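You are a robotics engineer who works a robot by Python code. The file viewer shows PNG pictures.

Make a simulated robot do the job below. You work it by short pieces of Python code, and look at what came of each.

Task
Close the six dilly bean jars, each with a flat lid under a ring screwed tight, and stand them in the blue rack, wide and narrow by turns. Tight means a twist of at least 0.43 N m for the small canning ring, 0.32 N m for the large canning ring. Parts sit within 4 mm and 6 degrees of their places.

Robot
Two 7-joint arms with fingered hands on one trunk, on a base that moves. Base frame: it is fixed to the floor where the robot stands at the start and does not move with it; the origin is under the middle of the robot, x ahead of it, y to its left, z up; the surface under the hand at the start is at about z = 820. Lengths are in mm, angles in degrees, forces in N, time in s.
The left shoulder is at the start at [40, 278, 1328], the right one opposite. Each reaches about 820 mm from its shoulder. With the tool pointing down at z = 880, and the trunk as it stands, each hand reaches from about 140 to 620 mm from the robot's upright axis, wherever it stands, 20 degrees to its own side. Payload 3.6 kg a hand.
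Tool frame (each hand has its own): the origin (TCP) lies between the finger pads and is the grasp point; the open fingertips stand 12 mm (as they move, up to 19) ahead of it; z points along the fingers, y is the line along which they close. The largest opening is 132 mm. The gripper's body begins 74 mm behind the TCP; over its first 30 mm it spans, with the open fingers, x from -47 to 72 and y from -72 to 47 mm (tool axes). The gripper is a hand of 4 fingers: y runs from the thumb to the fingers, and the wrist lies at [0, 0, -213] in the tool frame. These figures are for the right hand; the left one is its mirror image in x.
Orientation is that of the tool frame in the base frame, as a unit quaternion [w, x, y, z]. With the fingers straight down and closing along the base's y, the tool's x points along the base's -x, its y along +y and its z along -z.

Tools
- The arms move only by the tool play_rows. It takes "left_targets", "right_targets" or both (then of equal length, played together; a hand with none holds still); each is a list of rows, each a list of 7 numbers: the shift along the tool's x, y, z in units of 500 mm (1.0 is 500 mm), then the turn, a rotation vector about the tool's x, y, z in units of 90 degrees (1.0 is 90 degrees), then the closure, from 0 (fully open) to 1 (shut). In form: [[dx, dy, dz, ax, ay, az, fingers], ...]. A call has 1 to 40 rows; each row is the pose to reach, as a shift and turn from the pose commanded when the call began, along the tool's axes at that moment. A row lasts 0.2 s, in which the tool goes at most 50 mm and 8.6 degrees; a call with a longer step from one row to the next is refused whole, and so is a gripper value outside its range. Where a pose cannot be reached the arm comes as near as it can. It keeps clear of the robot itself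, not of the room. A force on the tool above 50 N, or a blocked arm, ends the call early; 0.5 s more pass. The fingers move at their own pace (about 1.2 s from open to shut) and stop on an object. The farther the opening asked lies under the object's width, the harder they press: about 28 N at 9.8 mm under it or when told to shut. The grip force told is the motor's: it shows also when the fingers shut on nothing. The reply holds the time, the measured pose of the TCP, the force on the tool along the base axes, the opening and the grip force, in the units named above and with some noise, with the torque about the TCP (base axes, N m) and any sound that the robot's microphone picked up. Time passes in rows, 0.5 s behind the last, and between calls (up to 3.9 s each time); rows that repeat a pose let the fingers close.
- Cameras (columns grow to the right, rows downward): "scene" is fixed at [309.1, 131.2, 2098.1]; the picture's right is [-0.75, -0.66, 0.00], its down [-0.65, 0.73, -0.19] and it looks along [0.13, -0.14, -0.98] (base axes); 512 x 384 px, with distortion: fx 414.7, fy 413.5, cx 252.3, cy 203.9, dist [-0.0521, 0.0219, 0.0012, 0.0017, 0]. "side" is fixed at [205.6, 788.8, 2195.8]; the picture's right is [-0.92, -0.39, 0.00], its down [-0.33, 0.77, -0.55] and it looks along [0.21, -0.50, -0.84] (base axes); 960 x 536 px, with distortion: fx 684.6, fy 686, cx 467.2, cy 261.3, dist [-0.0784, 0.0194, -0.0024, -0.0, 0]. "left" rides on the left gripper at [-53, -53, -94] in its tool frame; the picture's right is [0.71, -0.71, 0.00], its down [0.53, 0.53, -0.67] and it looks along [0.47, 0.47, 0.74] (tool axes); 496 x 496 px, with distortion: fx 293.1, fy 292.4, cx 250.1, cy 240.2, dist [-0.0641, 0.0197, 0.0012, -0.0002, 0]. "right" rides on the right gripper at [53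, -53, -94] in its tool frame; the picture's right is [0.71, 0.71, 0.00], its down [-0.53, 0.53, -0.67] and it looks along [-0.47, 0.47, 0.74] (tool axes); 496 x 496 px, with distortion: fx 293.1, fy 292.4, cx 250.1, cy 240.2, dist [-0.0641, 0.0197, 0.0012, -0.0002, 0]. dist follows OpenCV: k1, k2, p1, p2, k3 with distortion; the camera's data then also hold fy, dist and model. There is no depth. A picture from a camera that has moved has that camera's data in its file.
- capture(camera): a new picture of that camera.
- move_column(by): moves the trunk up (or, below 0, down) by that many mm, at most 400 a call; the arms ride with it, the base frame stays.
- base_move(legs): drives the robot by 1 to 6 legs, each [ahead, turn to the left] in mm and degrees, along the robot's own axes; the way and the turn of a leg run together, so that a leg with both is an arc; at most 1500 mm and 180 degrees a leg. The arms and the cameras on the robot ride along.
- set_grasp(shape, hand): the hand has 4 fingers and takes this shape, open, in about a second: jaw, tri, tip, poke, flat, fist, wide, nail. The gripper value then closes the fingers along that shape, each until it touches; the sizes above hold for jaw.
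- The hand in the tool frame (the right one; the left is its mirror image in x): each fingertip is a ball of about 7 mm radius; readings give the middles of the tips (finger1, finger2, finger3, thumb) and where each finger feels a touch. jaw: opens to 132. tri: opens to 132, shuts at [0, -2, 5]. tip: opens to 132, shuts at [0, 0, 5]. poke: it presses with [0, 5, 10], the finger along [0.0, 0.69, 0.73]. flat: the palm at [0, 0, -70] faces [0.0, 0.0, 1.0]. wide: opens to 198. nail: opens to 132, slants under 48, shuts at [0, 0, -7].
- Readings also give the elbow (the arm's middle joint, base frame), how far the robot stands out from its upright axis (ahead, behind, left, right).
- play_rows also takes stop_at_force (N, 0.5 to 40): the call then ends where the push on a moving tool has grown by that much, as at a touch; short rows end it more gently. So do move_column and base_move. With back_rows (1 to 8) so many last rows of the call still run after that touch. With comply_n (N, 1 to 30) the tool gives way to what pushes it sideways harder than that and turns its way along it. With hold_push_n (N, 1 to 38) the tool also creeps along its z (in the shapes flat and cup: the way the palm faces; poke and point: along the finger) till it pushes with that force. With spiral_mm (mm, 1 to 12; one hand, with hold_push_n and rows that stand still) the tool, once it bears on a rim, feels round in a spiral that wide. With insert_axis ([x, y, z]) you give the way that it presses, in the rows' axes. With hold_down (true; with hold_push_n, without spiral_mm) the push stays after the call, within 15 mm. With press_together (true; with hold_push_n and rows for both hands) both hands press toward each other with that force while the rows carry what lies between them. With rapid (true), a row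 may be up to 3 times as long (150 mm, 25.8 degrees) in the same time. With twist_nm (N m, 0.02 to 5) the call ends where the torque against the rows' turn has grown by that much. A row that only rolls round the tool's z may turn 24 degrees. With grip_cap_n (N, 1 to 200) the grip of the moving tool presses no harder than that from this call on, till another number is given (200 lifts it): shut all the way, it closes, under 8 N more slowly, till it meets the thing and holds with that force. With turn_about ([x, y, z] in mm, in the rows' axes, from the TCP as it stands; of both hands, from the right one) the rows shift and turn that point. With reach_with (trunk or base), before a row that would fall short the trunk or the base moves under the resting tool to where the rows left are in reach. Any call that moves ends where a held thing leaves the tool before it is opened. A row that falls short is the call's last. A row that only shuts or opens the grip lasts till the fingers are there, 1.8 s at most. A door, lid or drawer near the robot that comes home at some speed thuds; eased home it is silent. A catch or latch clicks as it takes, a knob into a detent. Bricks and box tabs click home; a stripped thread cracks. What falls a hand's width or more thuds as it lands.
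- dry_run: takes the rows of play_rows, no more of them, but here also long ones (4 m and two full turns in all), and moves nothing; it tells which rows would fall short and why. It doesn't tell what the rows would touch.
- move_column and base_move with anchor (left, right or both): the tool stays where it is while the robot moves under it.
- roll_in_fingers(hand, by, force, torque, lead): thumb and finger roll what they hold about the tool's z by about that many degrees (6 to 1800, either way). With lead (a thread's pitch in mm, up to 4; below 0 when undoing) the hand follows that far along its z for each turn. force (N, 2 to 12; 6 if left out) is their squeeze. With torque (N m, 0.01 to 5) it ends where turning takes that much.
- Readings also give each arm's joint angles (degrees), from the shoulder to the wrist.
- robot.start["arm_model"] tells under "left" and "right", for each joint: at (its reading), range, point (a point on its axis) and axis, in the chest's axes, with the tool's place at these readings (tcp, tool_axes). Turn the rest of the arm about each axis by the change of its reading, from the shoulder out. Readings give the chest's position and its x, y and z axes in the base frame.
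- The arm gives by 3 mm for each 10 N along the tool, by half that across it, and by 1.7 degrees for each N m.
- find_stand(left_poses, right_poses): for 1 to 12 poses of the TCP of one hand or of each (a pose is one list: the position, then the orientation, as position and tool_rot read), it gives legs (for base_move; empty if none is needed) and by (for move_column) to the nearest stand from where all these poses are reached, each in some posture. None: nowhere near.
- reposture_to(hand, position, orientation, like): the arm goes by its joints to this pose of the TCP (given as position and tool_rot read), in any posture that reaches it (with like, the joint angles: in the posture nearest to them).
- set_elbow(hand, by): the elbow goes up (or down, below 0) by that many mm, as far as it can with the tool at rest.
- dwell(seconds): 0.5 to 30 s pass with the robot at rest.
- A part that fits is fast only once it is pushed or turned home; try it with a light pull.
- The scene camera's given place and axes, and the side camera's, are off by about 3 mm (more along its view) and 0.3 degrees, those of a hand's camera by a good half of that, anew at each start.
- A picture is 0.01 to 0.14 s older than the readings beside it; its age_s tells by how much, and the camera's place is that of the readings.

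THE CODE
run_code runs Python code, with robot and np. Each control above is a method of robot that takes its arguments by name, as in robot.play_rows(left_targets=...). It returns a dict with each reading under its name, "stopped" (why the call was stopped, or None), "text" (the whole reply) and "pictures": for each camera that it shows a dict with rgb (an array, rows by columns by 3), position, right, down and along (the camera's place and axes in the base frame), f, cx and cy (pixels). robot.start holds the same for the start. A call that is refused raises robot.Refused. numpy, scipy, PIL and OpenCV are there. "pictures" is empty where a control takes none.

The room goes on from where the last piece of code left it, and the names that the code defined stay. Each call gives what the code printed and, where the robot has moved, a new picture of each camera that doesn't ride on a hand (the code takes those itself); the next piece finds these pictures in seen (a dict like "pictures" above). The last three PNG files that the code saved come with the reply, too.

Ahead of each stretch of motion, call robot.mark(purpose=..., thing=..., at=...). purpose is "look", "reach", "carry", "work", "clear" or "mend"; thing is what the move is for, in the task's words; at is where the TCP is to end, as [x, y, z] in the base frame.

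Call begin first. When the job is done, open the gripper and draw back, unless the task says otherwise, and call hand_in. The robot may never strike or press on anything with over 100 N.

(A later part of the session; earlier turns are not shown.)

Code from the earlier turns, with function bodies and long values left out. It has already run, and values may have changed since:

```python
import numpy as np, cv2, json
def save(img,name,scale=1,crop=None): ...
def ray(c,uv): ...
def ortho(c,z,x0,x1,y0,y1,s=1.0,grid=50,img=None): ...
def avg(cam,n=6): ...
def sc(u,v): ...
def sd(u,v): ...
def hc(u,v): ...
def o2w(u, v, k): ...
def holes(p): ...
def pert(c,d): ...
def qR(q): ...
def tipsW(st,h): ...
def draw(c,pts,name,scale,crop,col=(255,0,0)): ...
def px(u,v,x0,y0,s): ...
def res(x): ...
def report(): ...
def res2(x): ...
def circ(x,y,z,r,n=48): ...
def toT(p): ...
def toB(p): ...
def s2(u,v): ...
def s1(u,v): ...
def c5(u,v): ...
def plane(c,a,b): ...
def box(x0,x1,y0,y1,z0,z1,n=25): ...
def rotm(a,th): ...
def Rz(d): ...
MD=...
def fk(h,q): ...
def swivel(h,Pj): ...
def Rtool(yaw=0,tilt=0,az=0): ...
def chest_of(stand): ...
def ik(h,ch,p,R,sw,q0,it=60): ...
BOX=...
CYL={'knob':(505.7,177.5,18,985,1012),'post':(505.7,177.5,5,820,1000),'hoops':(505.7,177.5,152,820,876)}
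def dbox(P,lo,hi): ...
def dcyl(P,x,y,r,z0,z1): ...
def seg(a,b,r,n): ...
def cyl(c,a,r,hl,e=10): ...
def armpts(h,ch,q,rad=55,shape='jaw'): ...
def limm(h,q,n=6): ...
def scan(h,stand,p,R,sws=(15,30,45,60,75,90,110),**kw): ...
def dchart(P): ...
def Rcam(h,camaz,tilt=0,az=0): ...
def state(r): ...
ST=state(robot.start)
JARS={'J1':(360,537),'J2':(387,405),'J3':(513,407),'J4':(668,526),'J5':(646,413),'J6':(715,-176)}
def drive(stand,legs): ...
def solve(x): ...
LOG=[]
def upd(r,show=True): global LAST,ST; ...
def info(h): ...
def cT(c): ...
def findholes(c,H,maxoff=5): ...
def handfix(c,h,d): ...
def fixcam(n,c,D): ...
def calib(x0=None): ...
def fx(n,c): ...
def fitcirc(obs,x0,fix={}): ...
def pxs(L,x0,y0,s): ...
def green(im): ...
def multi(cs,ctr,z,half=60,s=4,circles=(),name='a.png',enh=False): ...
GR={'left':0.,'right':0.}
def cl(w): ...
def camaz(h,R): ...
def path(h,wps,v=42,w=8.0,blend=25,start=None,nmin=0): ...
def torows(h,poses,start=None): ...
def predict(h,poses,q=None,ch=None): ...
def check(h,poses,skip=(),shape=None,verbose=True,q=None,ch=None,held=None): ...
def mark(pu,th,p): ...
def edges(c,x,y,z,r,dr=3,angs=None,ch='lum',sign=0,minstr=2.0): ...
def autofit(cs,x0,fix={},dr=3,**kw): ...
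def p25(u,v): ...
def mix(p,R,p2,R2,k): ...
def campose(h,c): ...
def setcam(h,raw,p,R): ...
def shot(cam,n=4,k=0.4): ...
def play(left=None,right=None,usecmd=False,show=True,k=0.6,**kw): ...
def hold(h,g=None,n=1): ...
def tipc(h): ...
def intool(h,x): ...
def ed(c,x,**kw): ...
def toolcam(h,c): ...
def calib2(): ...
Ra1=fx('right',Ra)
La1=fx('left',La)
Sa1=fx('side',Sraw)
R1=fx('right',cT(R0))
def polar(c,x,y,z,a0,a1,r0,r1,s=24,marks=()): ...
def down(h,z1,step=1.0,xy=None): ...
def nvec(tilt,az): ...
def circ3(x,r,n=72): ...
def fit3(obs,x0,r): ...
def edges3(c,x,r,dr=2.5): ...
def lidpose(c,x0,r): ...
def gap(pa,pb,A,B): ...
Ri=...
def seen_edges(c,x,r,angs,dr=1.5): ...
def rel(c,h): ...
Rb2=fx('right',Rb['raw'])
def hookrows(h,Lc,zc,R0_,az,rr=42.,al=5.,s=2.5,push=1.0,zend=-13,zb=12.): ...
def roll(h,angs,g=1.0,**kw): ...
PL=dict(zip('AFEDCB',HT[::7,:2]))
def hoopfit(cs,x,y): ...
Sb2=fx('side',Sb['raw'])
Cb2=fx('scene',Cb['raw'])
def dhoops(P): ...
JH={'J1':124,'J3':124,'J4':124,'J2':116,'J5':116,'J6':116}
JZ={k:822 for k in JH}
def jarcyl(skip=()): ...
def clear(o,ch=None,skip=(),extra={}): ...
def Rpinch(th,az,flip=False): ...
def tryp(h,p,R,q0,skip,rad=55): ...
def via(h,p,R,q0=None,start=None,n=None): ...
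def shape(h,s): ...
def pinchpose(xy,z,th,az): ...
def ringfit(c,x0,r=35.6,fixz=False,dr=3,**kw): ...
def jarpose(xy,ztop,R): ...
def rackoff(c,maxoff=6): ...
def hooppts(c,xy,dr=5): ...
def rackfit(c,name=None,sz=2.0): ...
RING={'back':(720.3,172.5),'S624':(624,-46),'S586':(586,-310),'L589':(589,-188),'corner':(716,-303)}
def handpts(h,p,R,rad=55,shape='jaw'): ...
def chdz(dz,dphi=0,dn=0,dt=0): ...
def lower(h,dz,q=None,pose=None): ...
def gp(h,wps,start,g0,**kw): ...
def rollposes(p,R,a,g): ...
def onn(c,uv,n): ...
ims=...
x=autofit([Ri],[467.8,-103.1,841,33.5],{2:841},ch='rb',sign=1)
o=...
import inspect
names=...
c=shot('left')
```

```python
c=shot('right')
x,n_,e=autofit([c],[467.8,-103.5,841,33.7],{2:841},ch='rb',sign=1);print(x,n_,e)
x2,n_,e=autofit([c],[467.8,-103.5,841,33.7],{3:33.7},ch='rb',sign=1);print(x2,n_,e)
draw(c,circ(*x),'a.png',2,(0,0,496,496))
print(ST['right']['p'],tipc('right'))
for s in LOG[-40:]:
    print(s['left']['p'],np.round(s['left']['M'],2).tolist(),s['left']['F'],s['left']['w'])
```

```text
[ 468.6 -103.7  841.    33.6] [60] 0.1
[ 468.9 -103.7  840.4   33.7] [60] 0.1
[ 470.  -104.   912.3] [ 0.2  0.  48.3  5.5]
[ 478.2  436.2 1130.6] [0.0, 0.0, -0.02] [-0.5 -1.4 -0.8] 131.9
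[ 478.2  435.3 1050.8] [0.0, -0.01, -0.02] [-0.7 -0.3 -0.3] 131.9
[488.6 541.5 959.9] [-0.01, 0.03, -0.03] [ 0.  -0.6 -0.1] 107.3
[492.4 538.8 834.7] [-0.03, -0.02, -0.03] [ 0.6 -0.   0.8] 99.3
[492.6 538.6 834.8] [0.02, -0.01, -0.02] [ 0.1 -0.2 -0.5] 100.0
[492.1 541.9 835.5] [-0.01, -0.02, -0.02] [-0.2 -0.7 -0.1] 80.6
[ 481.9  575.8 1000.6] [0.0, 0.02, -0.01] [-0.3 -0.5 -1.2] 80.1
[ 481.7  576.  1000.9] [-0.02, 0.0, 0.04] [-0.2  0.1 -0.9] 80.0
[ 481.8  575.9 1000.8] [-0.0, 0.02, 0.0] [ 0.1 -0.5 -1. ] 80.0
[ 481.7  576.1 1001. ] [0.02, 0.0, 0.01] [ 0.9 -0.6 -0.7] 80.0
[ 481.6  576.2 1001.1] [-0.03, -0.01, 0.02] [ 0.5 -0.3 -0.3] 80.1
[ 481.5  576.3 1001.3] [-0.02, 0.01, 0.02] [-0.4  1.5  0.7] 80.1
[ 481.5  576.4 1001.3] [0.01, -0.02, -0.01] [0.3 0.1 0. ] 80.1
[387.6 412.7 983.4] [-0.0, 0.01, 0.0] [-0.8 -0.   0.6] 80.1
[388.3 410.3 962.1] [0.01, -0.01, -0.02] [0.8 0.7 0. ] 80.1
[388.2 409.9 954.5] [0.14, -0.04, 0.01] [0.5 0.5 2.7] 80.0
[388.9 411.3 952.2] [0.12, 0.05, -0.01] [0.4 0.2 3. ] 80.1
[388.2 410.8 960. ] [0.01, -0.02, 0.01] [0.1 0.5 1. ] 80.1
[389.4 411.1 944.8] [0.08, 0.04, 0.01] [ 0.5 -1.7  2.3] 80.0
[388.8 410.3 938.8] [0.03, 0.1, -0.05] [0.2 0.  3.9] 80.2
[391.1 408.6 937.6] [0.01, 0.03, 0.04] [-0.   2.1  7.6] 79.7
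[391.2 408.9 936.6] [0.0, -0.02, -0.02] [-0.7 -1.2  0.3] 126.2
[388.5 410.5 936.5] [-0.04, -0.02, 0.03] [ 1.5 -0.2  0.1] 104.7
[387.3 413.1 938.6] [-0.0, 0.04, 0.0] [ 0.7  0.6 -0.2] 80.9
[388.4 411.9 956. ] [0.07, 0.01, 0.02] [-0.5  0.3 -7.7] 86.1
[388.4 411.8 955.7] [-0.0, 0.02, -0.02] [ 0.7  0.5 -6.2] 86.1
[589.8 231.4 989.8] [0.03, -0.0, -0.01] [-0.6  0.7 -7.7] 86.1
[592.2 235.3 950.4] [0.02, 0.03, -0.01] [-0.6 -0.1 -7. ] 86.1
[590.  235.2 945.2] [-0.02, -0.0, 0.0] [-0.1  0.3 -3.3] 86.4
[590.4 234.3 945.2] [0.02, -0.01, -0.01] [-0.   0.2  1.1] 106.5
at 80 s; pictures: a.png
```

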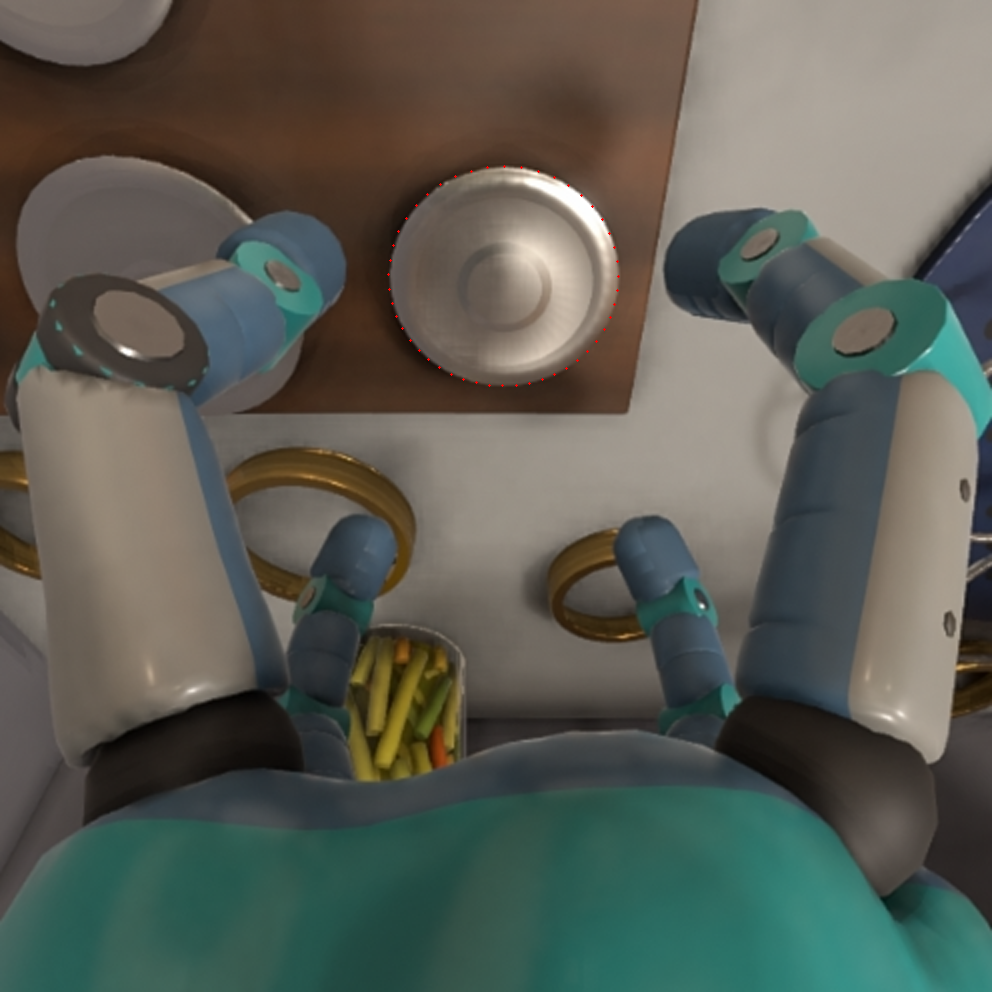

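```python
print(MD['right']['rng'].T, MD['left']['rng'].T)
pl,Rl=ST['left']['p'],ST['left']['R']
Lw=path('left',[(pl-60*Rl[:,2],Rl,None),(np.array([490,315,1030.]),Rpinch(40,-37),None),(np.array([440,400,1040.]),Rpinch(20,-37),None)],blend=15)
A=check('left',Lw,skip=('J2',));A=check('left',Lw)
print(camaz('left',Rl))
Rr=Rcam('right',180)
p1=np.array([468.6,-103.7,846.5])
R1=path('right',[(p1,Rr,cl(81))]);B=check('right',R1,skip=('board','table'))
for cz in(180,200,220):
  R2=gp('right',[(p1+[0,0,50],Rr,None),([430,40,960],Rr,None),([410,180,1000],None,None),([450,340,1000],Rcam('right',cz),None),([513.8,411.4,995],Rcam('right',cz),None)],(p1,Rr),cl(67))
  R2+=gp('right',[([513.8,411.4,951],None,None)],R2[-1][:2],cl(67))
  for dz in(0,-120):
    q=B[-1][0] if dz==0 else lower('right',dz,q=B[-1][0],pose=(p1,Rr))
    B2=check('right',R2,skip=('board','table','J3'),q=q,ch=chdz(dz))
```

```text
[[ -66.  -23. -147.    2. -164. -115. -172.]
 [ 170.  147.  147.  144.  164.  115.  172.]] [[ -66.  -23. -147.    2. -164. -115. -172.]
 [ 170.  147.  147.  144.  164.  115.  172.]]
left 8 rows; end q [  74.4   44.6  -66.3  128.9 -109.7   82.1  -36.9] sw 85 lim 15 err 0.000 [(13, ('fing', 'knob'), 0), (20, ('fing', 'shelf'), 3), (23, ('fing', 'post'), 0), (34, ('body', 'shelf'), 1), (35, ('fing', 'hoops'), 0)]
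left 8 rows; end q [  74.4   44.6  -66.3  128.9 -109.7   82.1  -36.9] sw 85 lim 15 err 0.000 [(8, ('fing', 'J2'), 0), (13, ('fing', 'knob'), 0), (20, ('fing', 'shelf'), 3), (23, ('fing', 'post'), 0), (34, ('body', 'shelf'), 1)]
-91.01653138033346
right 3 rows; end q [ 34.8  84.4 -67.8 115.5  71.2 -59.7   7.2] sw 110 lim 24 err 0.000 [(47, ('elbow', 'wallR'), 0), (53, ('upper', 'wallR'), 0), (57, ('fore0', 'wallR'), 0), (57, ('wrist', 'shelf'), 0), (73, ('body', 'shelf'), 0)]
right 19 rows; end q [ 79.5   4.  -70.2  65.3  75.  -88.6  37.9] sw 79 lim 7 err 0.000 [(23, ('body', 'shelf'), 15), (26, ('wrist', 'shelf'), 18), (28, ('fing', 'knob'), 9), (32, ('fore', 'shelf'), 18), (40, ('wrist', 'chart'), 18)]
right 19 rows; end q [ 94.1   9.4 -68.9  68.5  89.7 -93.8  40.4] sw 88 lim 5 err 0.000 [(23, ('body', 'shelf'), 15), (26, ('wrist', 'shelf'), 18), (28, ('fing', 'knob'), 9), (28, ('fore0', 'shelf'), 18), (30, ('fore', 'shelf'), 18)]
right 19 rows; end q [ 80.1   4.2 -71.2  65.3  76.  -87.9  18.1] sw 80 lim 7 err 0.000 [(22, ('body', 'shelf'), 15), (26, ('fing', 'knob'), 9), (26, ('wrist', 'shelf'), 18), (32, ('fore', 'shelf'), 18), (40, ('fing', 'post'), 9)]
right 19 rows; end q [ 93.6   9.2 -68.1  68.5  88.9 -94.4  20.4] sw 87 lim 5 err 0.000 [(22, ('body', 'shelf'), 15), (26, ('fing', 'knob'), 9), (26, ('wrist', 'shelf'), 18), (27, ('fore0', 'shelf'), 18), (30, ('fore', 'shelf'), 18)]
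right 20 rows; end q [ 80.7   4.4 -72.1  65.3  77.1 -87.2  -1.7] sw 81 lim 7 err 0.000 [(21, ('body', 'shelf'), 16), (25, ('fing', 'knob'), 9), (26, ('wrist', 'shelf'), 19), (33, ('fore', 'shelf'), 19), (40, ('fing', 'post'), 9)]
right 20 rows; end q [ 93.1   9.  -67.3  68.5  88.1 -95.    0.3] sw 86 lim 5 err 0.000 [(21, ('body', 'shelf'), 16), (25, ('fing', 'knob'), 9), (26, ('wrist', 'shelf'), 19), (27, ('fore0', 'shelf'), 19), (30, ('fore', 'shelf'), 19)]
at 80 s; pictures: none, as the robot has not moved
```

```python
def sim(h,segs,q,ch,start,g0,skip=(),shape='jaw',held=None,**kw):
    P_=gp(h,segs,start,g0,**kw);pr=check(h,P_,skip=skip,q=q,ch=ch,shape=shape,held=held);return P_,pr
Rr=Rcam('right',180)
for dz in(0,-120):
  print('--- dz',dz)
  ch=chdz(dz);q=B[-1][0] if dz==0 else lower('right',dz,q=B[-1][0],pose=(p1,Rr))
  P_,pr=sim('right',[(p1+[0,0,50],Rr,None),([425,40,960],Rr,None),([410,180,1000],None,None),([445,340,1000],None,None),([513.8,411.4,995],None,None)],q,ch,(p1,Rr),cl(67),skip=('board','table','J3'))
  for cz in(180,225,270,315):
    Rg=Rcam('right',cz);Rt=Rcam('right',cz,20,20)
    P2,pr2=sim('right',[([445,340,1000],Rr,cl(90)),([410,180,1000],None,None),([440,20,950],Rcam('right',(cz+180)/2),None),([540,-70,890],Rt,None),([612,-50,868],Rt,None),([623.2,-45.8,848],Rcam('right',cz,8,20),None),([623.2,-45.8,835.3],Rg,None)],pr[-1][0],ch,P_[-1][:2],cl(90),skip=('board','table','J3'),blend=12)
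```

```text
--- dz 0
right 17 rows; end q [ 83.1   5.6 -67.2  67.6  77.7 -92.6  39.2] sw 79 lim 6 err 0.000 [(23, ('body', 'shelf'), 16), (30, ('fing', 'knob'), 10), (42, ('fing', 'shelf'), 16), (44, ('fing', 'post'), 7), (46, ('body', 'chart'), 16)]
right 20 rows; end q [ 50.2  59.3 -67.2  79.6  77.6 -69.8  -6.5] sw 95 lim 8 err 0.000 [(-5, ('fore', 'shelf'), 18), (0, ('wrist', 'shelf'), 16), (20, ('fore', 'chart'), 19), (24, ('fing', 'knob'), 5), (24, ('wrist', 'chart'), 16)]
right 20 rows; end q [ 52.5  60.  -71.3  79.7  79.7 -67.8 -51. ] sw 98 lim 8 err 0.000 [(-8, ('fore', 'shelf'), 18), (0, ('wrist', 'shelf'), 16), (18, ('fore', 'chart'), 19), (24, ('fing', 'knob'), 5), (24, ('wrist', 'chart'), 16)]
right 24 rows; end q [ 55.   60.6 -75.6  79.8  81.9 -65.5 -95.6] sw 101 lim 8 err 0.000 [(-10, ('fore', 'shelf'), 22), (0, ('wrist', 'shelf'), 20), (15, ('fore', 'chart'), 23), (24, ('fing', 'knob'), 5), (24, ('wrist', 'chart'), 20)]
right 29 rows; end q [  57.5   61.   -80.    79.8   84.1  -63.3 -140.3] sw 104 lim 8 err 0.000 [(-12, ('fore', 'shelf'), 27), (-1, ('wrist', 'shelf'), 25), (13, ('fore', 'chart'), 28), (19, ('cam', 'J6'), 28), (23, ('wrist', 'chart'), 25)]
--- dz -120
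right 17 rows; end q [ 98.2  10.2 -66.2  67.   92.6 -97.3  39.8] sw 88 lim 4 err 0.000 [(23, ('body', 'shelf'), 16), (30, ('fing', 'knob'), 10), (33, ('elbow', 'shelf'), 11), (41, ('elbow', 'chart'), 11), (42, ('elbow', 'wallR'), 0)]
right 20 rows; end q [ 55.8  67.7 -59.   90.5  83.1 -83.3  -3.5] sw 90 lim 6 err 0.000 [(0, ('wrist', 'shelf'), 16), (4, ('fore', 'shelf'), 17), (24, ('fing', 'knob'), 5), (24, ('wrist', 'chart'), 16), (27, ('body', 'shelf'), 0)]
right 20 rows; end q [ 55.   67.4 -57.8  90.5  82.6 -84.  -48.6] sw 89 lim 6 err 0.000 [(0, ('wrist', 'shelf'), 16), (4, ('fore', 'shelf'), 17), (24, ('fing', 'knob'), 5), (24, ('wrist', 'chart'), 16), (28, ('body', 'shelf'), 0)]
right 24 rows; end q [ 54.5  67.2 -56.9  90.5  82.2 -84.5 -93.7] sw 89 lim 6 err 0.000 [(0, ('wrist', 'shelf'), 20), (4, ('fore', 'shelf'), 21), (24, ('fing', 'knob'), 5), (24, ('wrist', 'chart'), 20), (27, ('body', 'shelf'), 0)]
right 29 rows; end q [  53.9   67.   -56.    90.5   81.8  -84.9 -138.7] sw 88 lim 6 err 0.000 [(0, ('wrist', 'shelf'), 25), (4, ('fore', 'shelf'), 26), (19, ('cam', 'J6'), 28), (24, ('wrist', 'chart'), 25), (25, ('fing', 'knob'), 5)]
at 80 s; pictures: none, as the robot has not moved
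```

```python
def scan2(h,ch,p,R,sws=(40,50,60,70,80,90,100,110),skip=('board','table'),rad=52,shape='jaw',q0=None):
    q=np.array(q0 if q0 is not None else ST[h]['q'],float);out=[]
    for sw in sws[::-1]:
        q2,ok=ik(h,ch,p,R,sw,q)
        if not ok: out.append(f'{sw}:x');continue
        q=q2;o=armpts(h,ch,q,rad,shape);o={k:v for k,v in o.items() if k not in('fing','cam','body')};c=clear(o,ch,skip=skip,extra=jarcyl(skip))[0]
        rg=MD[h]['rng'];m=np.minimum(q-rg[:,0],rg[:,1]-q)[:6]
        out.append(f'{sw}:{c[0]:.0f}({c[1][:3]}-{c[2][:5]})'+('' if m.min()>6 else 'L%d=%d'%(1+np.argmin(m),m.min())))
    return ' '.join(out[::-1])
T={'S624':(623,-46,838),'back':(720,172,838),'S586':(586,-310,836),'L589':(589,-188,836),'S2':(378,-203,846),'L3':(375,-308,846),'S3':(472,-305,846),'J6':(715,-176,935),'J3h':(514,411,995),'J3':(514,411,945),'W2h':(388,405,995),'W2':(388,405,945),'pass':(425,50,990),'C':(505,78,950),'F':(505,280,1000),'D':(418,128,1000)}
for dz in(-60,-120,-160):
    print('---',dz)
    for k,p in T.items(): print(k,scan2('right',chdz(dz),np.array(p,float),Rcam('right',200),skip=('board',)))
```

```text
--- -60
S624 40:17(wri-shelf)L6=5 50:17(wri-shelf) 60:17(wri-shelf) 70:17(wri-shelf) 80:12(for-shelf) 90:4(for-shelf) 100:-4(for-shelf) 110:-12(for-shelf)
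back 40:12(for-shelf) 50:4(for-shelf) 60:-5(for-shelf) 70:-15(for-shelf) 80:-26(for-shelf) 90:-36(for-shelf) 100:-44(for-shelf) 110:-46(for-shelf)
S586 40:37(wri-wallR) 50:38(wri-wallR) 60:39(wri-wallR) 70:40(wri-wallR) 80:41(wri-wallR) 90:41(for-wallR) 100:40(for-wallR) 110:41(for-wallR)
L589 40:78(wri-shelf) 50:78(wri-shelf) 60:77(wri-shelf) 70:77(wri-shelf) 80:73(elb-wallR) 90:73(elb-wallR) 100:75(upp-wallR) 110:73(elb-wallR)
S2 40:116(for-table)L6=-5 50:96(elb-wallR)L6=1 60:70(elb-wallR) 70:49(elb-wallR) 80:33(elb-wallR) 90:25(elb-wallR) 100:24(elb-wallR) 110:24(upp-wallR)
L3 40:38(wri-wallR)L6=-1 50:41(wri-wallR)L6=4 60:43(wri-wallR) 70:37(for-wallR) 80:26(for-wallR) 90:18(for-wallR) 100:13(for-wallR) 110:11(for-wallR)
S3 40:43(wri-wallR)L6=2 50:45(wri-wallR) 60:44(for-wallR) 70:32(for-wallR) 80:23(for-wallR) 90:17(for-wallR) 100:15(for-wallR) 110:15(for-wallR)
J6 40:28(wri-wallB) 50:29(wri-wallB) 60:28(wri-wallB) 70:27(wri-wallB) 80:27(wri-wallB) 90:26(wri-wallB) 100:27(wri-wallB) 110:27(wri-wallB)
J3h 40:48(for-shelf)L6=-3 50:44(for-shelf)L6=1 60:37(for-shelf) 70:37(for-shelf) 80:44(for-shelf) 90:54(wri-shelf) 100:54(wri-shelf) 110:54(wri-shelf)
J3 40:25(wri-shelf)L6=1 50:25(wri-shelf) 60:25(wri-shelf) 70:24(wri-shelf) 80:23(wri-shelf) 90:23(wri-shelf) 100:23(wri-shelf) 110:24(wri-shelf)
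W2h 40:44(upp-knob)L6=-12 50:42(upp-knob)L6=-5 60:40(elb-knob)L6=1 70:64(elb-knob) 80:65(upp-shelf) 90:63(elb-shelf) 100:85(elb-shelf) 110:109(wri-head)
W2 40:36(elb-knob)L6=-7 50:37(upp-knob)L6=-1 60:40(elb-knob)L6=5 70:43(elb-knob) 80:61(upp-shelf) 90:61(elb-shelf) 100:66(elb-shelf) 110:94(elb-shelf)
pass 40:96(elb-table)L6=-24 50:115(for-shelf)L6=-14 60:117(for-shelf)L6=-5 70:110(elb-wallR)L6=4 80:103(elb-wallR)L4=4 90:104(upp-wallR)L4=3 100:103(elb-wallR)L4=3 110:109(elb-wallR)L4=3
C 40:26(wri-shelf)L6=-16 50:26(wri-shelf)L6=-8 60:26(wri-shelf)L6=0 70:27(wri-shelf) 80:27(wri-shelf) 90:27(wri-shelf) 100:27(wri-shelf) 110:27(wri-shelf)
F 40:38(for-knob)L6=-14 50:31(for-shelf)L6=-7 60:22(for-shelf)L6=0 70:20(for-shelf) 80:31(for-shelf) 90:44(elb-shelf) 100:58(wri-chart) 110:58(wri-chart)
D 40:97(for-shelf)L6=-24 50:84(for-shelf)L6=-15 60:77(for-shelf)L6=-5 70:74(for-shelf)L6=4 80:81(for-shelf) 90:97(for-shelf) 100:120(for-shelf) 110:127(wri-shelf)
--- -120
S624 40:17(wri-shelf)L6=-1 50:17(wri-shelf)L6=3 60:17(wri-shelf) 70:17(wri-shelf) 80:17(for-shelf) 90:10(for-shelf) 100:2(for-shelf) 110:-7(for-shelf)
back 40:13(wri-wallB) 50:13(wri-wallB) 60:13(wri-wallB) 70:7(for-shelf) 80:-6(for-shelf) 90:-19(for-shelf) 100:-33(for-shelf) 110:-46(for-shelf)
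S586 40:37(wri-wallR)L6=5 50:39(wri-wallR) 60:40(wri-wallR) 70:41(wri-wallR) 80:38(for-wallR) 90:35(for-wallR) 100:35(for-wallR) 110:37(for-wallR)
L589 40:49(elb-table)L6=-1 50:71(elb-table)L6=4 60:77(wri-shelf) 70:71(elb-wallR) 80:66(elb-wallR) 90:68(elb-wallR) 100:66(elb-wallR) 110:66(elb-wallR)
S2 40:86(for-table)L6=-13 50:75(elb-wallR)L6=-5 60:54(elb-wallR)L6=2 70:38(elb-wallR) 80:28(elb-wallR) 90:24(elb-wallR) 100:25(upp-wallR) 110:25(elb-wallR)L1=1
L3 40:40(wri-wallR)L6=-9 50:42(wri-wallR)L6=-2 60:38(for-wallR)L6=5 70:28(for-wallR) 80:20(for-wallR) 90:15(for-wallR) 100:13(for-wallR) 110:14(for-wallR)L1=-1
S3 40:44(wri-wallR)L6=-4 50:46(wri-wallR)L6=1 60:35(for-wallR) 70:25(for-wallR) 80:18(for-wallR) 90:14(for-wallR) 100:13(for-wallR) 110:16(for-wallR)
J6 40:28(wri-wallB)L6=4 50:29(wri-wallB) 60:28(wri-wallB) 70:27(wri-wallB) 80:26(wri-wallB) 90:26(wri-wallB) 100:26(wri-wallB) 110:27(wri-wallB)
J3h 40:30(upp-knob)L6=-8 50:29(elb-knob)L6=-3 60:33(for-shelf)L6=1 70:31(for-shelf) 80:35(for-shelf) 90:46(for-shelf) 100:54(wri-shelf) 110:54(wri-shelf)
J3 40:14(for-knob)L6=-4 50:16(for-knob)L6=0 60:16(elb-knob)L6=5 70:24(wri-shelf) 80:23(wri-shelf) 90:23(wri-shelf) 100:23(wri-shelf) 110:24(wri-shelf)
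W2h 40:21(elb-knob)L6=-17 50:21(upp-knob)L6=-10 60:19(elb-knob)L6=-3 70:38(elb-knob)L6=3 80:59(upp-shelf) 90:58(elb-shelf) 100:71(elb-shelf) 110:102(elb-chart)
W2 40:18(elb-knob)L6=-13 50:17(upp-knob)L6=-6 60:16(upp-knob)L6=0 70:15(elb-knob) 80:47(elb-knob) 90:57(elb-shelf) 100:56(elb-shelf) 110:79(elb-shelf)
pass 40:83(elb-table)L6=-26 50:96(for-shelf)L6=-17 60:100(for-shelf)L6=-7 70:110(for-shelf)L6=1 80:105(elb-wallR) 90:106(upp-wallR)L4=5 100:105(elb-wallR)L4=4 110:109(elb-wallR)L4=4
C 40:26(wri-shelf)L6=-22 50:27(wri-shelf)L6=-13 60:27(wri-shelf)L6=-4 70:27(wri-shelf)L6=4 80:27(wri-shelf) 90:27(wri-shelf) 100:27(wri-shelf) 110:27(wri-shelf)
F 40:21(for-knob)L6=-19 50:24(for-shelf)L6=-12 60:16(for-shelf)L6=-5 70:13(for-shelf)L6=2 80:21(for-shelf) 90:34(elb-shelf) 100:58(elb-shelf) 110:58(wri-chart)
D 40:77(for-shelf)L6=-27 50:66(for-shelf)L6=-17 60:62(for-shelf)L6=-8 70:64(for-shelf)L6=1 80:74(for-shelf) 90:92(for-shelf) 100:118(for-shelf) 110:127(wri-shelf)
--- -160
S624 40:17(wri-shelf)L6=-6 50:17(wri-shelf)L6=0 60:17(wri-shelf) 70:17(wri-shelf) 80:17(wri-shelf) 90:14(for-shelf) 100:6(for-shelf) 110:-3(for-shelf)
back 40:13(wri-wallB) 50:13(wri-wallB) 60:13(wri-wallB) 70:12(wri-wallB) 80:7(for-shelf) 90:-7(for-shelf) 100:-21(for-shelf) 110:-35(for-shelf)
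S586 40:38(wri-wallR)L6=1 50:40(wri-wallR)L6=5 60:41(wri-wallR) 70:40(for-wallR) 80:35(for-wallR) 90:33(for-wallR) 100:33(for-wallR) 110:37(for-wallR)
L589 40:27(elb-table)L6=-5 50:49(elb-table)L6=0 60:76(elb-wallR) 70:67(elb-wallR) 80:64(elb-wallR) 90:65(upp-wallR) 100:64(elb-wallR) 110:66(elb-wallR)
S2 40:69(for-table)L6=-18 50:62(elb-wallR)L6=-9 60:43(elb-wallR)L6=0 70:31(elb-wallR) 80:26(elb-wallR) 90:26(upp-wallR) 100:25(elb-wallR) 110:28(elb-wallR)L1=-13
L3 40:41(wri-wallR)L6=-13 50:42(for-wallR)L6=-6 60:30(for-wallR)L6=1 70:22(for-wallR) 80:16(for-wallR) 90:14(for-wallR) 100:14(for-wallR)L1=2 110:17(for-wallR)L1=-12
S3 40:43(elb-table)L6=-9 50:41(for-wallR)L6=-2 60:29(for-wallR)L6=4 70:20(for-wallR) 80:15(for-wallR) 90:13(for-wallR) 100:14(for-wallR) 110:18(for-wallR)
J6 40:28(wri-wallB)L6=1 50:29(wri-wallB)L6=4 60:28(wri-wallB) 70:27(wri-wallB) 80:27(wri-wallB) 90:27(wri-wallB) 100:27(wri-wallB) 110:27(wri-wallB)
J3h 40:21(upp-knob)L6=-10 50:24(elb-knob)L6=-6 60:21(elb-knob)L6=-1 70:31(for-shelf)L6=3 80:33(for-shelf) 90:42(for-shelf) 100:54(wri-shelf) 110:54(wri-shelf)
J3 40:6(for-knob)L6=-7 50:5(for-knob)L6=-2 60:7(elb-knob)L6=2 70:14(elb-knob) 80:23(wri-shelf) 90:23(wri-shelf) 100:24(wri-shelf) 110:24(wri-shelf)
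W2h 40:11(elb-knob)L6=-20 50:12(upp-knob)L6=-13 60:14(elb-knob)L6=-6 70:23(elb-knob)L6=0 80:60(elb-knob) 90:60(elb-shelf) 100:66(elb-shelf) 110:93(elb-shelf)
W2 40:12(elb-knob)L6=-16 50:7(elb-knob)L6=-10 60:3(upp-knob)L6=-2 70:2(elb-knob)L6=4 80:31(elb-knob) 90:58(upp-shelf) 100:56(elb-shelf) 110:72(elb-shelf)
pass 40:78(elb-table)L6=-27 50:85(for-shelf)L6=-18 60:91(for-shelf)L6=-9 70:104(for-shelf)L6=0 80:108(elb-wallR) 90:108(elb-wallR) 100:107(elb-wallR) 110:110(elb-wallR)
C 40:27(wri-shelf)L6=-25 50:27(wri-shelf)L6=-16 60:27(wri-shelf)L6=-7 70:27(wri-shelf)L6=1 80:27(wri-shelf) 90:27(wri-shelf) 100:27(wri-shelf) 110:26(wri-shelf)
F 40:11(for-knob)L6=-22 50:21(for-shelf)L6=-15 60:13(for-shelf)L6=-8 70:11(for-shelf)L6=0 80:17(for-shelf) 90:34(elb-shelf) 100:50(elb-shelf) 110:58(wri-chart)
D 40:67(for-shelf)L6=-28 50:58(for-shelf)L6=-19 60:56(for-shelf)L6=-9 70:60(for-shelf)L6=0 80:71(for-shelf) 90:91(for-shelf) 100:117(for-shelf) 110:127(wri-shelf)
at 80 s; pictures: none, as the robot has not moved
```

```python
pl,Rl=ST['left']['p'],ST['left']['R']
RJ1=Rcam('left',-165)
Lw=path('left',[(pl-55*Rl[:,2]+[-4,4,-3],Rl,None),(np.array([490,320,1025.]),Rpinch(38,-40),None),(np.array([420,450,1035.]),Rcam('left',-120,15,-37),None),(np.array([358.5,548,1000.]),RJ1,None)],blend=15,v=34)
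A=check('left',Lw)
p1=np.array([468.6,-103.7,846.5]);Rr=Rcam('right',180)
R1=path('right',[(p1+[0,0,30],Rr,cl(81)),(p1,Rr,cl(81))],v=14,blend=5);B=check('right',R1,skip=('board','table'))
print(gap(Lw,R1,A,B))
for p,R,g in Lw: print(p,round(camaz('left',R)))
```

```text
left 18 rows; end q [  77.7   69.1  -81.6  138.1  -95.1   77.5 -132.9] sw 101 lim 6 err 0.000 [(7, ('fing', 'J2'), 0), (14, ('fing', 'knob'), 0), (24, ('fing', 'post'), 0), (27, ('fing', 'shelf'), 3), (32, ('fing', 'hoops'), 0)]
right 7 rows; end q [ 34.8  84.4 -67.8 115.5  71.2 -59.7   7.2] sw 110 lim 22 err 0.000 [(45, ('elbow', 'wallR'), 0), (52, ('upper', 'wallR'), 0), (56, ('fore0', 'wallR'), 0), (57, ('wrist', 'shelf'), 1), (70, ('body', 'shelf'), 0)]
240
[581.8 241.2 954.7] -91
[564.3 255.1 973.4] -91
[543.6 272.6 990.4] -91
[ 522.   291.7 1004.5] -91
[ 500.5  311.1 1018. ] -92
[ 482.   335.2 1026. ] -95
[ 469.1  358.8 1028. ] -100
[ 456.5  382.2 1029.8] -105
[ 443.9  405.6 1031.6] -110
[ 431.3  428.9 1033.4] -115
[ 419.3  450.7 1033.4] -121
[ 409.   467.5 1028.7] -128
[ 399.2  483.1 1023.2] -135
[ 389.4  498.8 1017.6] -142
[ 379.6  514.4 1012. ] -150
[ 369.8  530.  1006.4] -157
[ 362.3  542.  1002.1] -162
[ 358.5  548.  1000. ] -165
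at 80 s; pictures: none, as the robot has not moved
```

```python
RJ1=Rcam('left',-130)
Lw=path('left',[(pl-55*Rl[:,2]+[-4,4,-3],Rl,None),(np.array([490,320,1025.]),Rpinch(38,-40),None),(np.array([420,450,1035.]),Rcam('left',-105,15,-37),None),(np.array([364,546,1000.]),RJ1,None)],blend=15,v=34)
A=check('left',Lw)
mark('reach','flat lid',p1)
play(left=Lw,right=R1)
shape('left','jaw')
c=shot('right');x=lidpose(c,[468.6,-103.7,841],33.7);print(x,intool('right',x))
draw(c,circ(*x),'a.png',2,(0,0,496,496))
c=shot('left');save(c['rgb'],'b.png',2)
```

```text
left 14 rows; end q [ 74.5  67.9 -77.6 136.9 -95.3  80.2 -98.5] sw 98 lim 7 err 0.000 [(7, ('fing', 'J2'), 0), (14, ('fing', 'knob'), 0), (24, ('fing', 'post'), 0), (27, ('fing', 'shelf'), 3), (32, ('fing', 'hoops'), 0)]
t=83.7   {"left joints allow a turn about the tool's z of": [70.0, -270.0], "right joints allow a turn about the tool's z of": [170.0, -180.0]}
   off [-2.3 -1.6  1.9] left p [ 362.6  545.  1001.1] tilt 0.1 q [ 73.1  67.4 -75.1 137.4 -95.2  82.  -97.7] sw 96 w 103.9 g 0.1 F [ 0.3 -0.2  0.2] M [-0.02  0.    0.02] [(43, 'fing', 'J1'), (113, 'cam', 'chest')]
   off [0.8 0.5 0.8] right p [ 469.1 -103.4  847. ] tilt 0.2 q [ 34.4  84.8 -67.1 115.9  71.1 -59.6   7.4] sw 110 w 80.8 g 0.1 F [-0.6 -0.2  0.3] M [ 0.03 -0.01  0.  ] [(9, 'fing', 'board'), (14, 'fing', 'table')]
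t=84.6   {}
left p [ 362.3  544.6 1001.5] tilt 0.1 q [ 73.2  67.3 -75.1 137.3 -95.2  82.  -97.5] sw 96 w 132.1 g 0.1 F [ 0.   0.7 -0.4] M [-0.03  0.   -0.01] [(49, 'fing', 'J1'), (114, 'cam', 'chest')]
[[-73.6   0.2   5.6]
 [  0.4  72.2   6.4]
 [ 72.8   0.3   5. ]
 [ -0.1 -72.6   6.7]]
[ 468.8 -103.1  841.    33.7] [0.5 0.4 6.1]
at 85 s; pictures: scene, side, a.png, b.png
```

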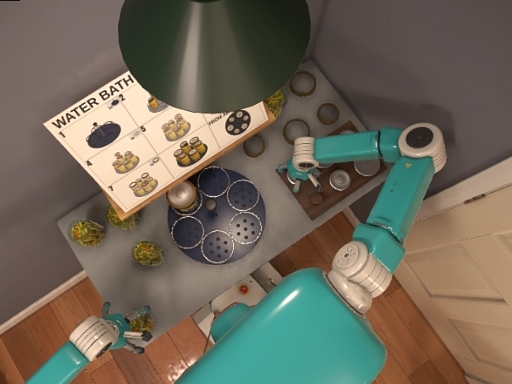

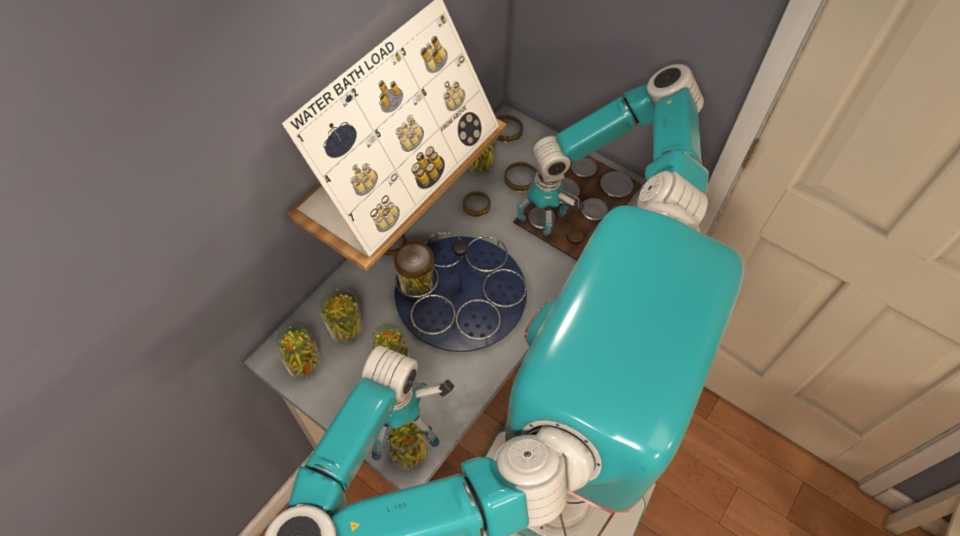

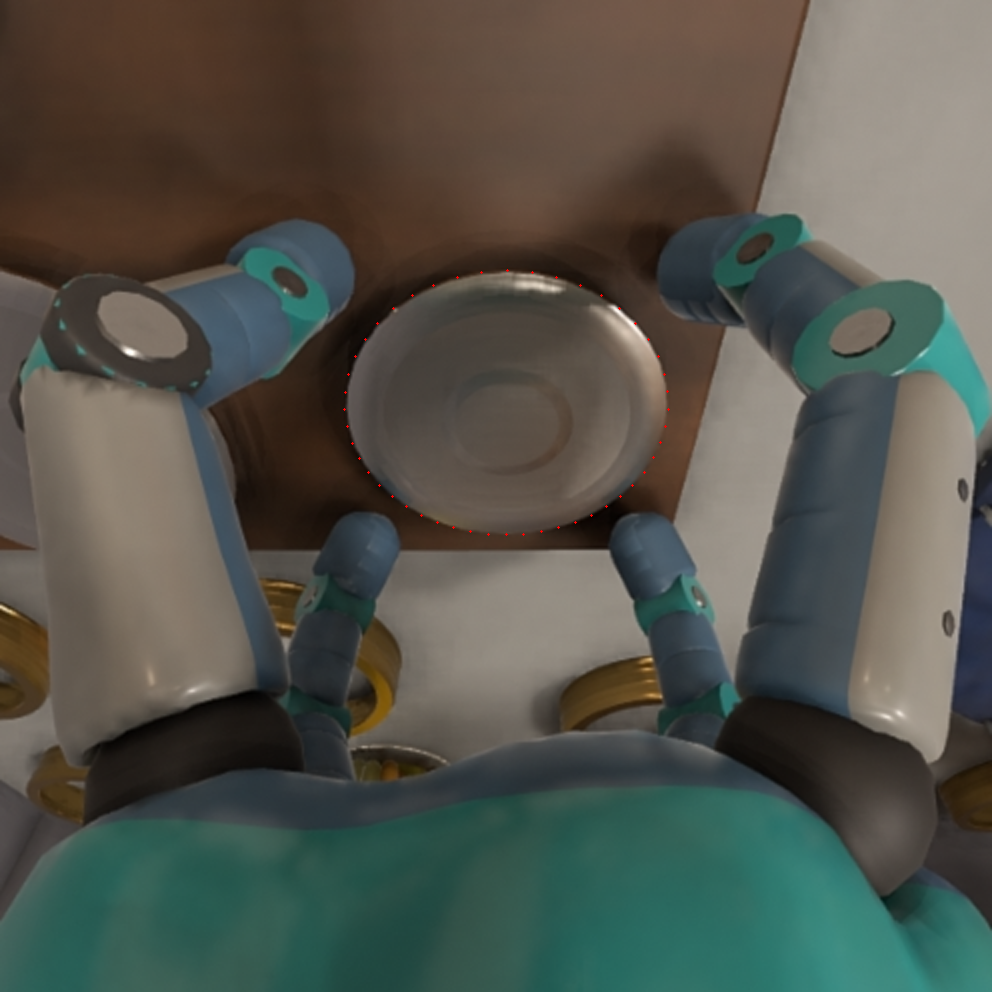

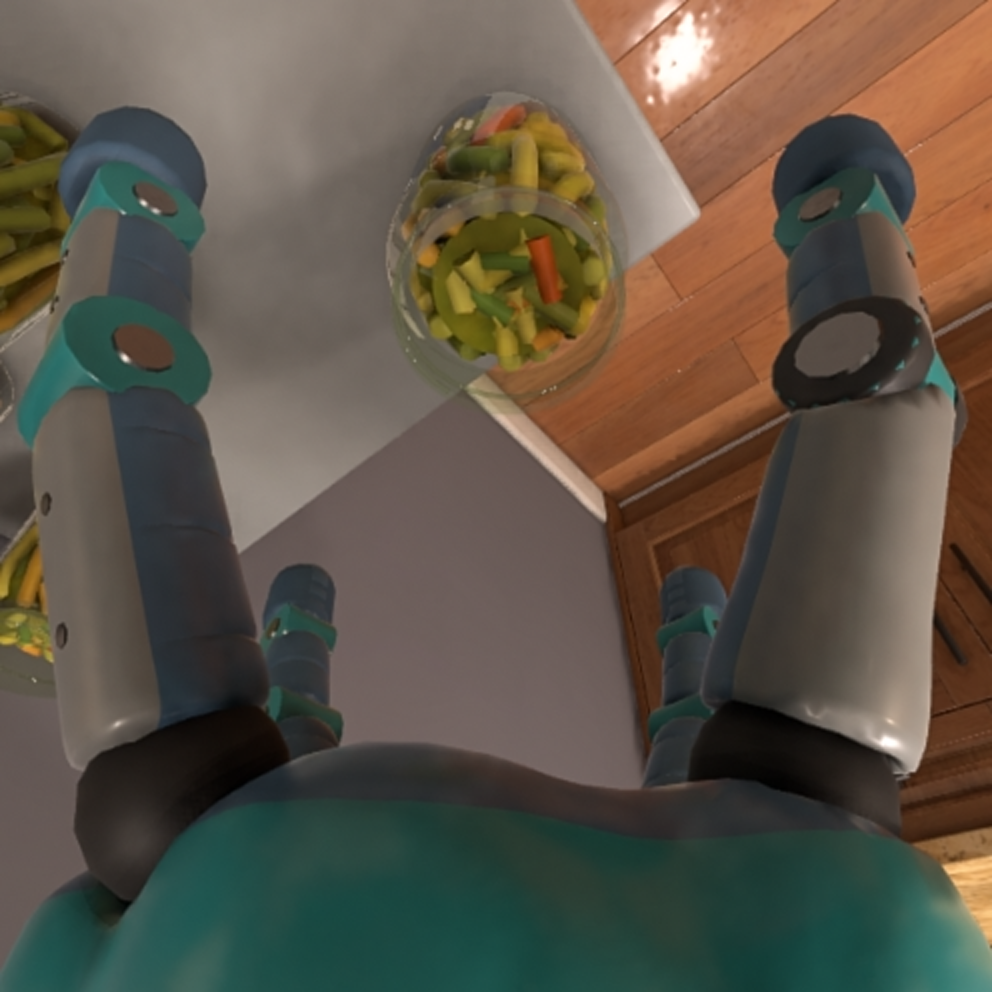

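```python
cr=shot('right')
def lidz(c,x0,r):
    x=np.array(x0,float)
    for d in(3,1.5,1.0): x=fitcirc([(c,edges3(c,np.r_[x[:3],.01,0],r,d))],[*x[:3],r],{3:r})[0]
    return x
x=lidz(cr,[468.8,-103.1,841],33.6);print(x,intool('right',x),tipc('right'))
E=edges3(cr,np.r_[x[:3],.01,0],33.6,1.0);print(fit3([(cr,E)],np.r_[x[:3],.01,0],33.6))
draw(cr,circ(*x),'a.png',5,(150,110,360,290))
```

```text
[ 469.  -103.1  840.8   33.6] [0.4 0.5 6.3] [ 0.6 -0.8 46.7  4.7]
(array([ 469.1, -103.2,  840.6,   -0.3,    6.4]), np.float64(0.430029501196876))
at 85 s; pictures: a.png
```

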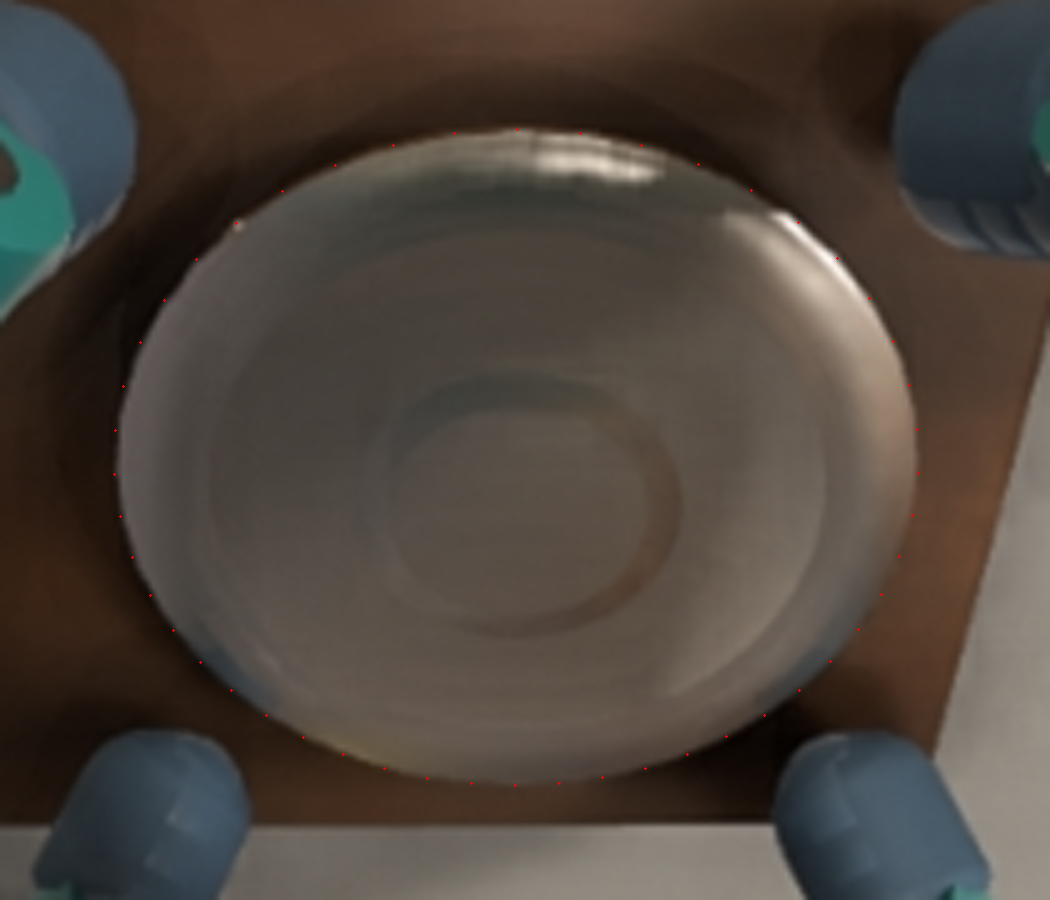

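```python
pg=np.array([468.9,-103.2,845.9])
mark('reach','flat lid',pg)
play(right=[(pg,Rr,cl(70)),(pg,Rr,1.),(pg,Rr,1.)],grip_cap_n=5)
print(ST['right']['tips'],{k:v for k,v in LAST.items() if 'touch' in k})
cr=shot('right');x=lidz(cr,[468.8,-103.1,841],33.6);print(x,intool('right',x),tipc('right'))
draw(cr,circ(*x),'a.png',4,(130,90,380,310))
```

```text
t=86.0   {'left_mean force': [-0.24, 0.14, 0.36], 'right_mean force': [-0.03, -0.18, 0.02], 'right_touch': [[33.8, -1.3, 5.2], [1.2, 34.5, 5.4], [-33.3, 0.7, 5.2], [-0.8, -32.0, 5.3]], "right joints allow a turn about the tool's z of": [170.0, -180.0]}
   off [-0.5  0.6 -0.6] right p [ 468.6 -102.9  845.5] tilt 0.3 q [ 34.6  84.2 -67.3 115.3  71.7 -60.3   7.1] sw 110 w 61.0 g 4.9 F [0.  0.3 0.3] M [0.04 0.   0.01] [(7, 'fing', 'board'), (12, 'fing', 'table')]
[[ 37.5   0.1   4.7]
 [ -0.4  37.9   4.2]
 [-37.9  -0.1   5.6]
 [  0.1 -36.3   5.4]] {'right_touch': [[33.8, -1.3, 5.2], [1.2, 34.5, 5.4], [-33.3, 0.7, 5.2], [-0.8, -32.0, 5.3]]}
[ 469.3 -102.7  841.4   33.6] [-0.2  1.   4.5] [-0.2  0.8 37.4  5. ]
at 86 s; pictures: scene, side, a.png
```

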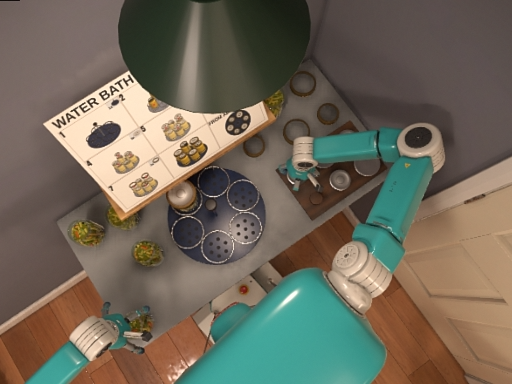

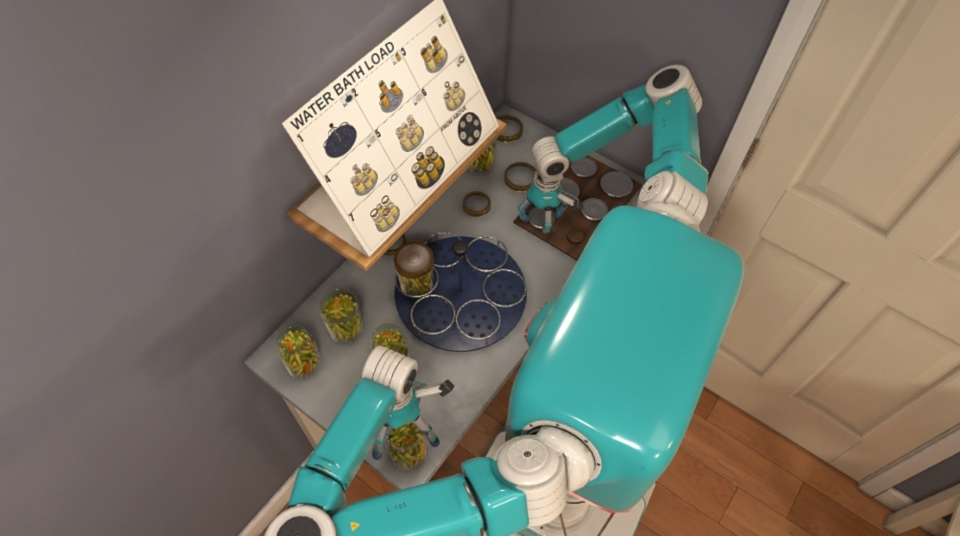

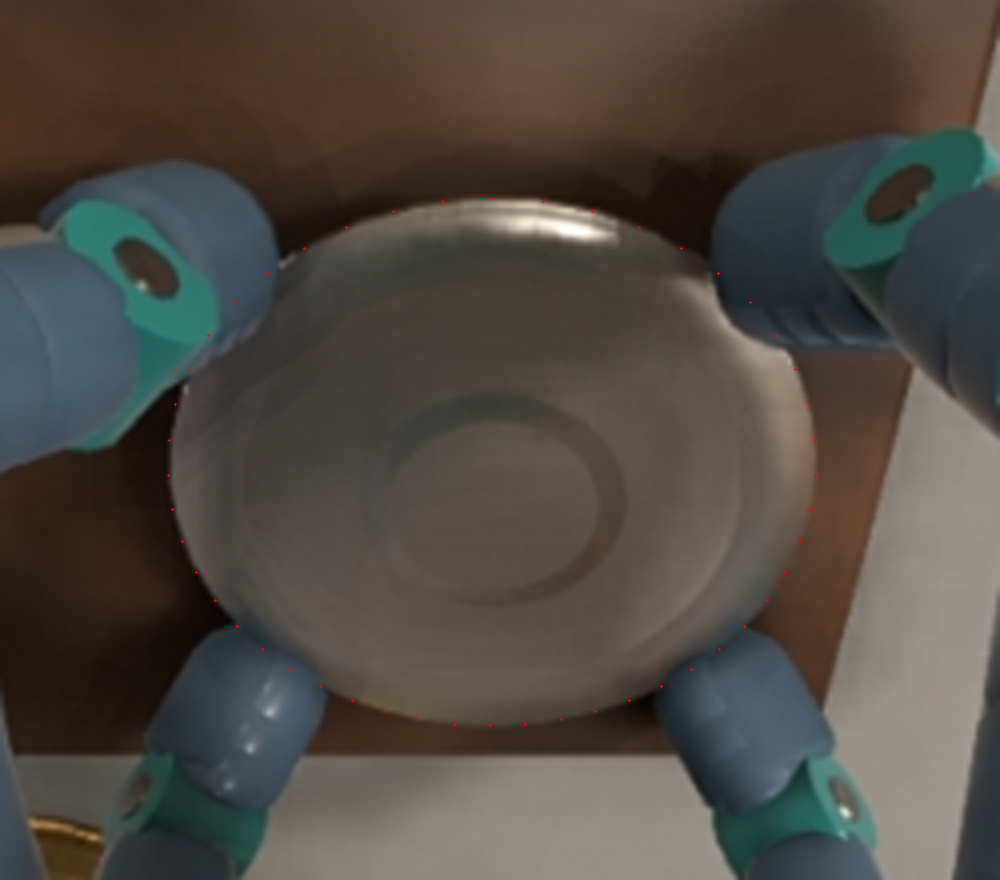

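```python
p=ST['right']['p']
R2=path('right',[(p+[0,0,45],Rr,None),([428,40,955],None,None),([412,180,995],None,None),([445,335,1000],None,None),([513.8,411.4,995],None,None)],blend=20)
B=check('right',R2,skip=('board','table','J3'));print(gap(None,None,[(ST['left']['q'],0)],B))
mark('carry','flat lid',[513.8,411.4,952])
play(right=R2)
cr=shot('right');xl=lidz(cr,ST['right']['p']+[0,0,-4.6],33.6);print(xl,intool('right',xl),{k:v for k,v in LAST.items() if 'touch' in k})
xj,n_,e=autofit([cr],[513.8,411.4,944.5,28.5],{2:944.5,3:28.5},ch='gr',sign=-1,angs=np.arange(130,231,4));print(xj,n_,e)
draw(cr,np.vstack([circ(*xl),circ(*xj)]),'a.png',4,(130,60,380,310))
save(polar(cr,xj[0],xj[1],944.5,90,270,22,44),'b.png')
```

```text
right 16 rows; end q [ 82.9   5.3 -66.8  67.4  77.3 -92.9  39.1] sw 78 lim 7 err 0.000 [(23, ('body', 'shelf'), 15), (38, ('fing', 'knob'), 9), (42, ('fing', 'shelf'), 15), (46, ('body', 'chart'), 15), (49, ('elbow', 'wallR'), 1)]
80
t=89.7   {'right_touch': [[33.8, -0.9, 5.2], [-0.2, 33.4, 4.9], [-32.9, 1.3, 4.5], [-1.0, -31.6, 3.8]], "right joints allow a turn about the tool's z of": [140.0, -210.0]}
   off [ 0.2  1.5 -1.4] right p [513.9 412.3 994.2] tilt 0.1 q [ 83.    5.3 -66.7  67.7  77.3 -93.1  39.1] sw 78 w 61.1 g 5.0 F [-0.9 -0.9  0.5] M [-0.01 -0.01  0.  ] [(25, 'body', 'shelf'), (32, 'fing', 'J3')]
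[514.3 413.3 989.6  33.6] [0.1 1.2 4.6] {'right_touch': [[33.8, -0.9, 5.2], [-0.2, 33.4, 4.9], [-32.9, 1.3, 4.5], [-1.0, -31.6, 3.8]]}
[516.3 410.1 944.5  28.5] [25] 0.2
at 90 s; pictures: scene, side, a.png, b.png
```

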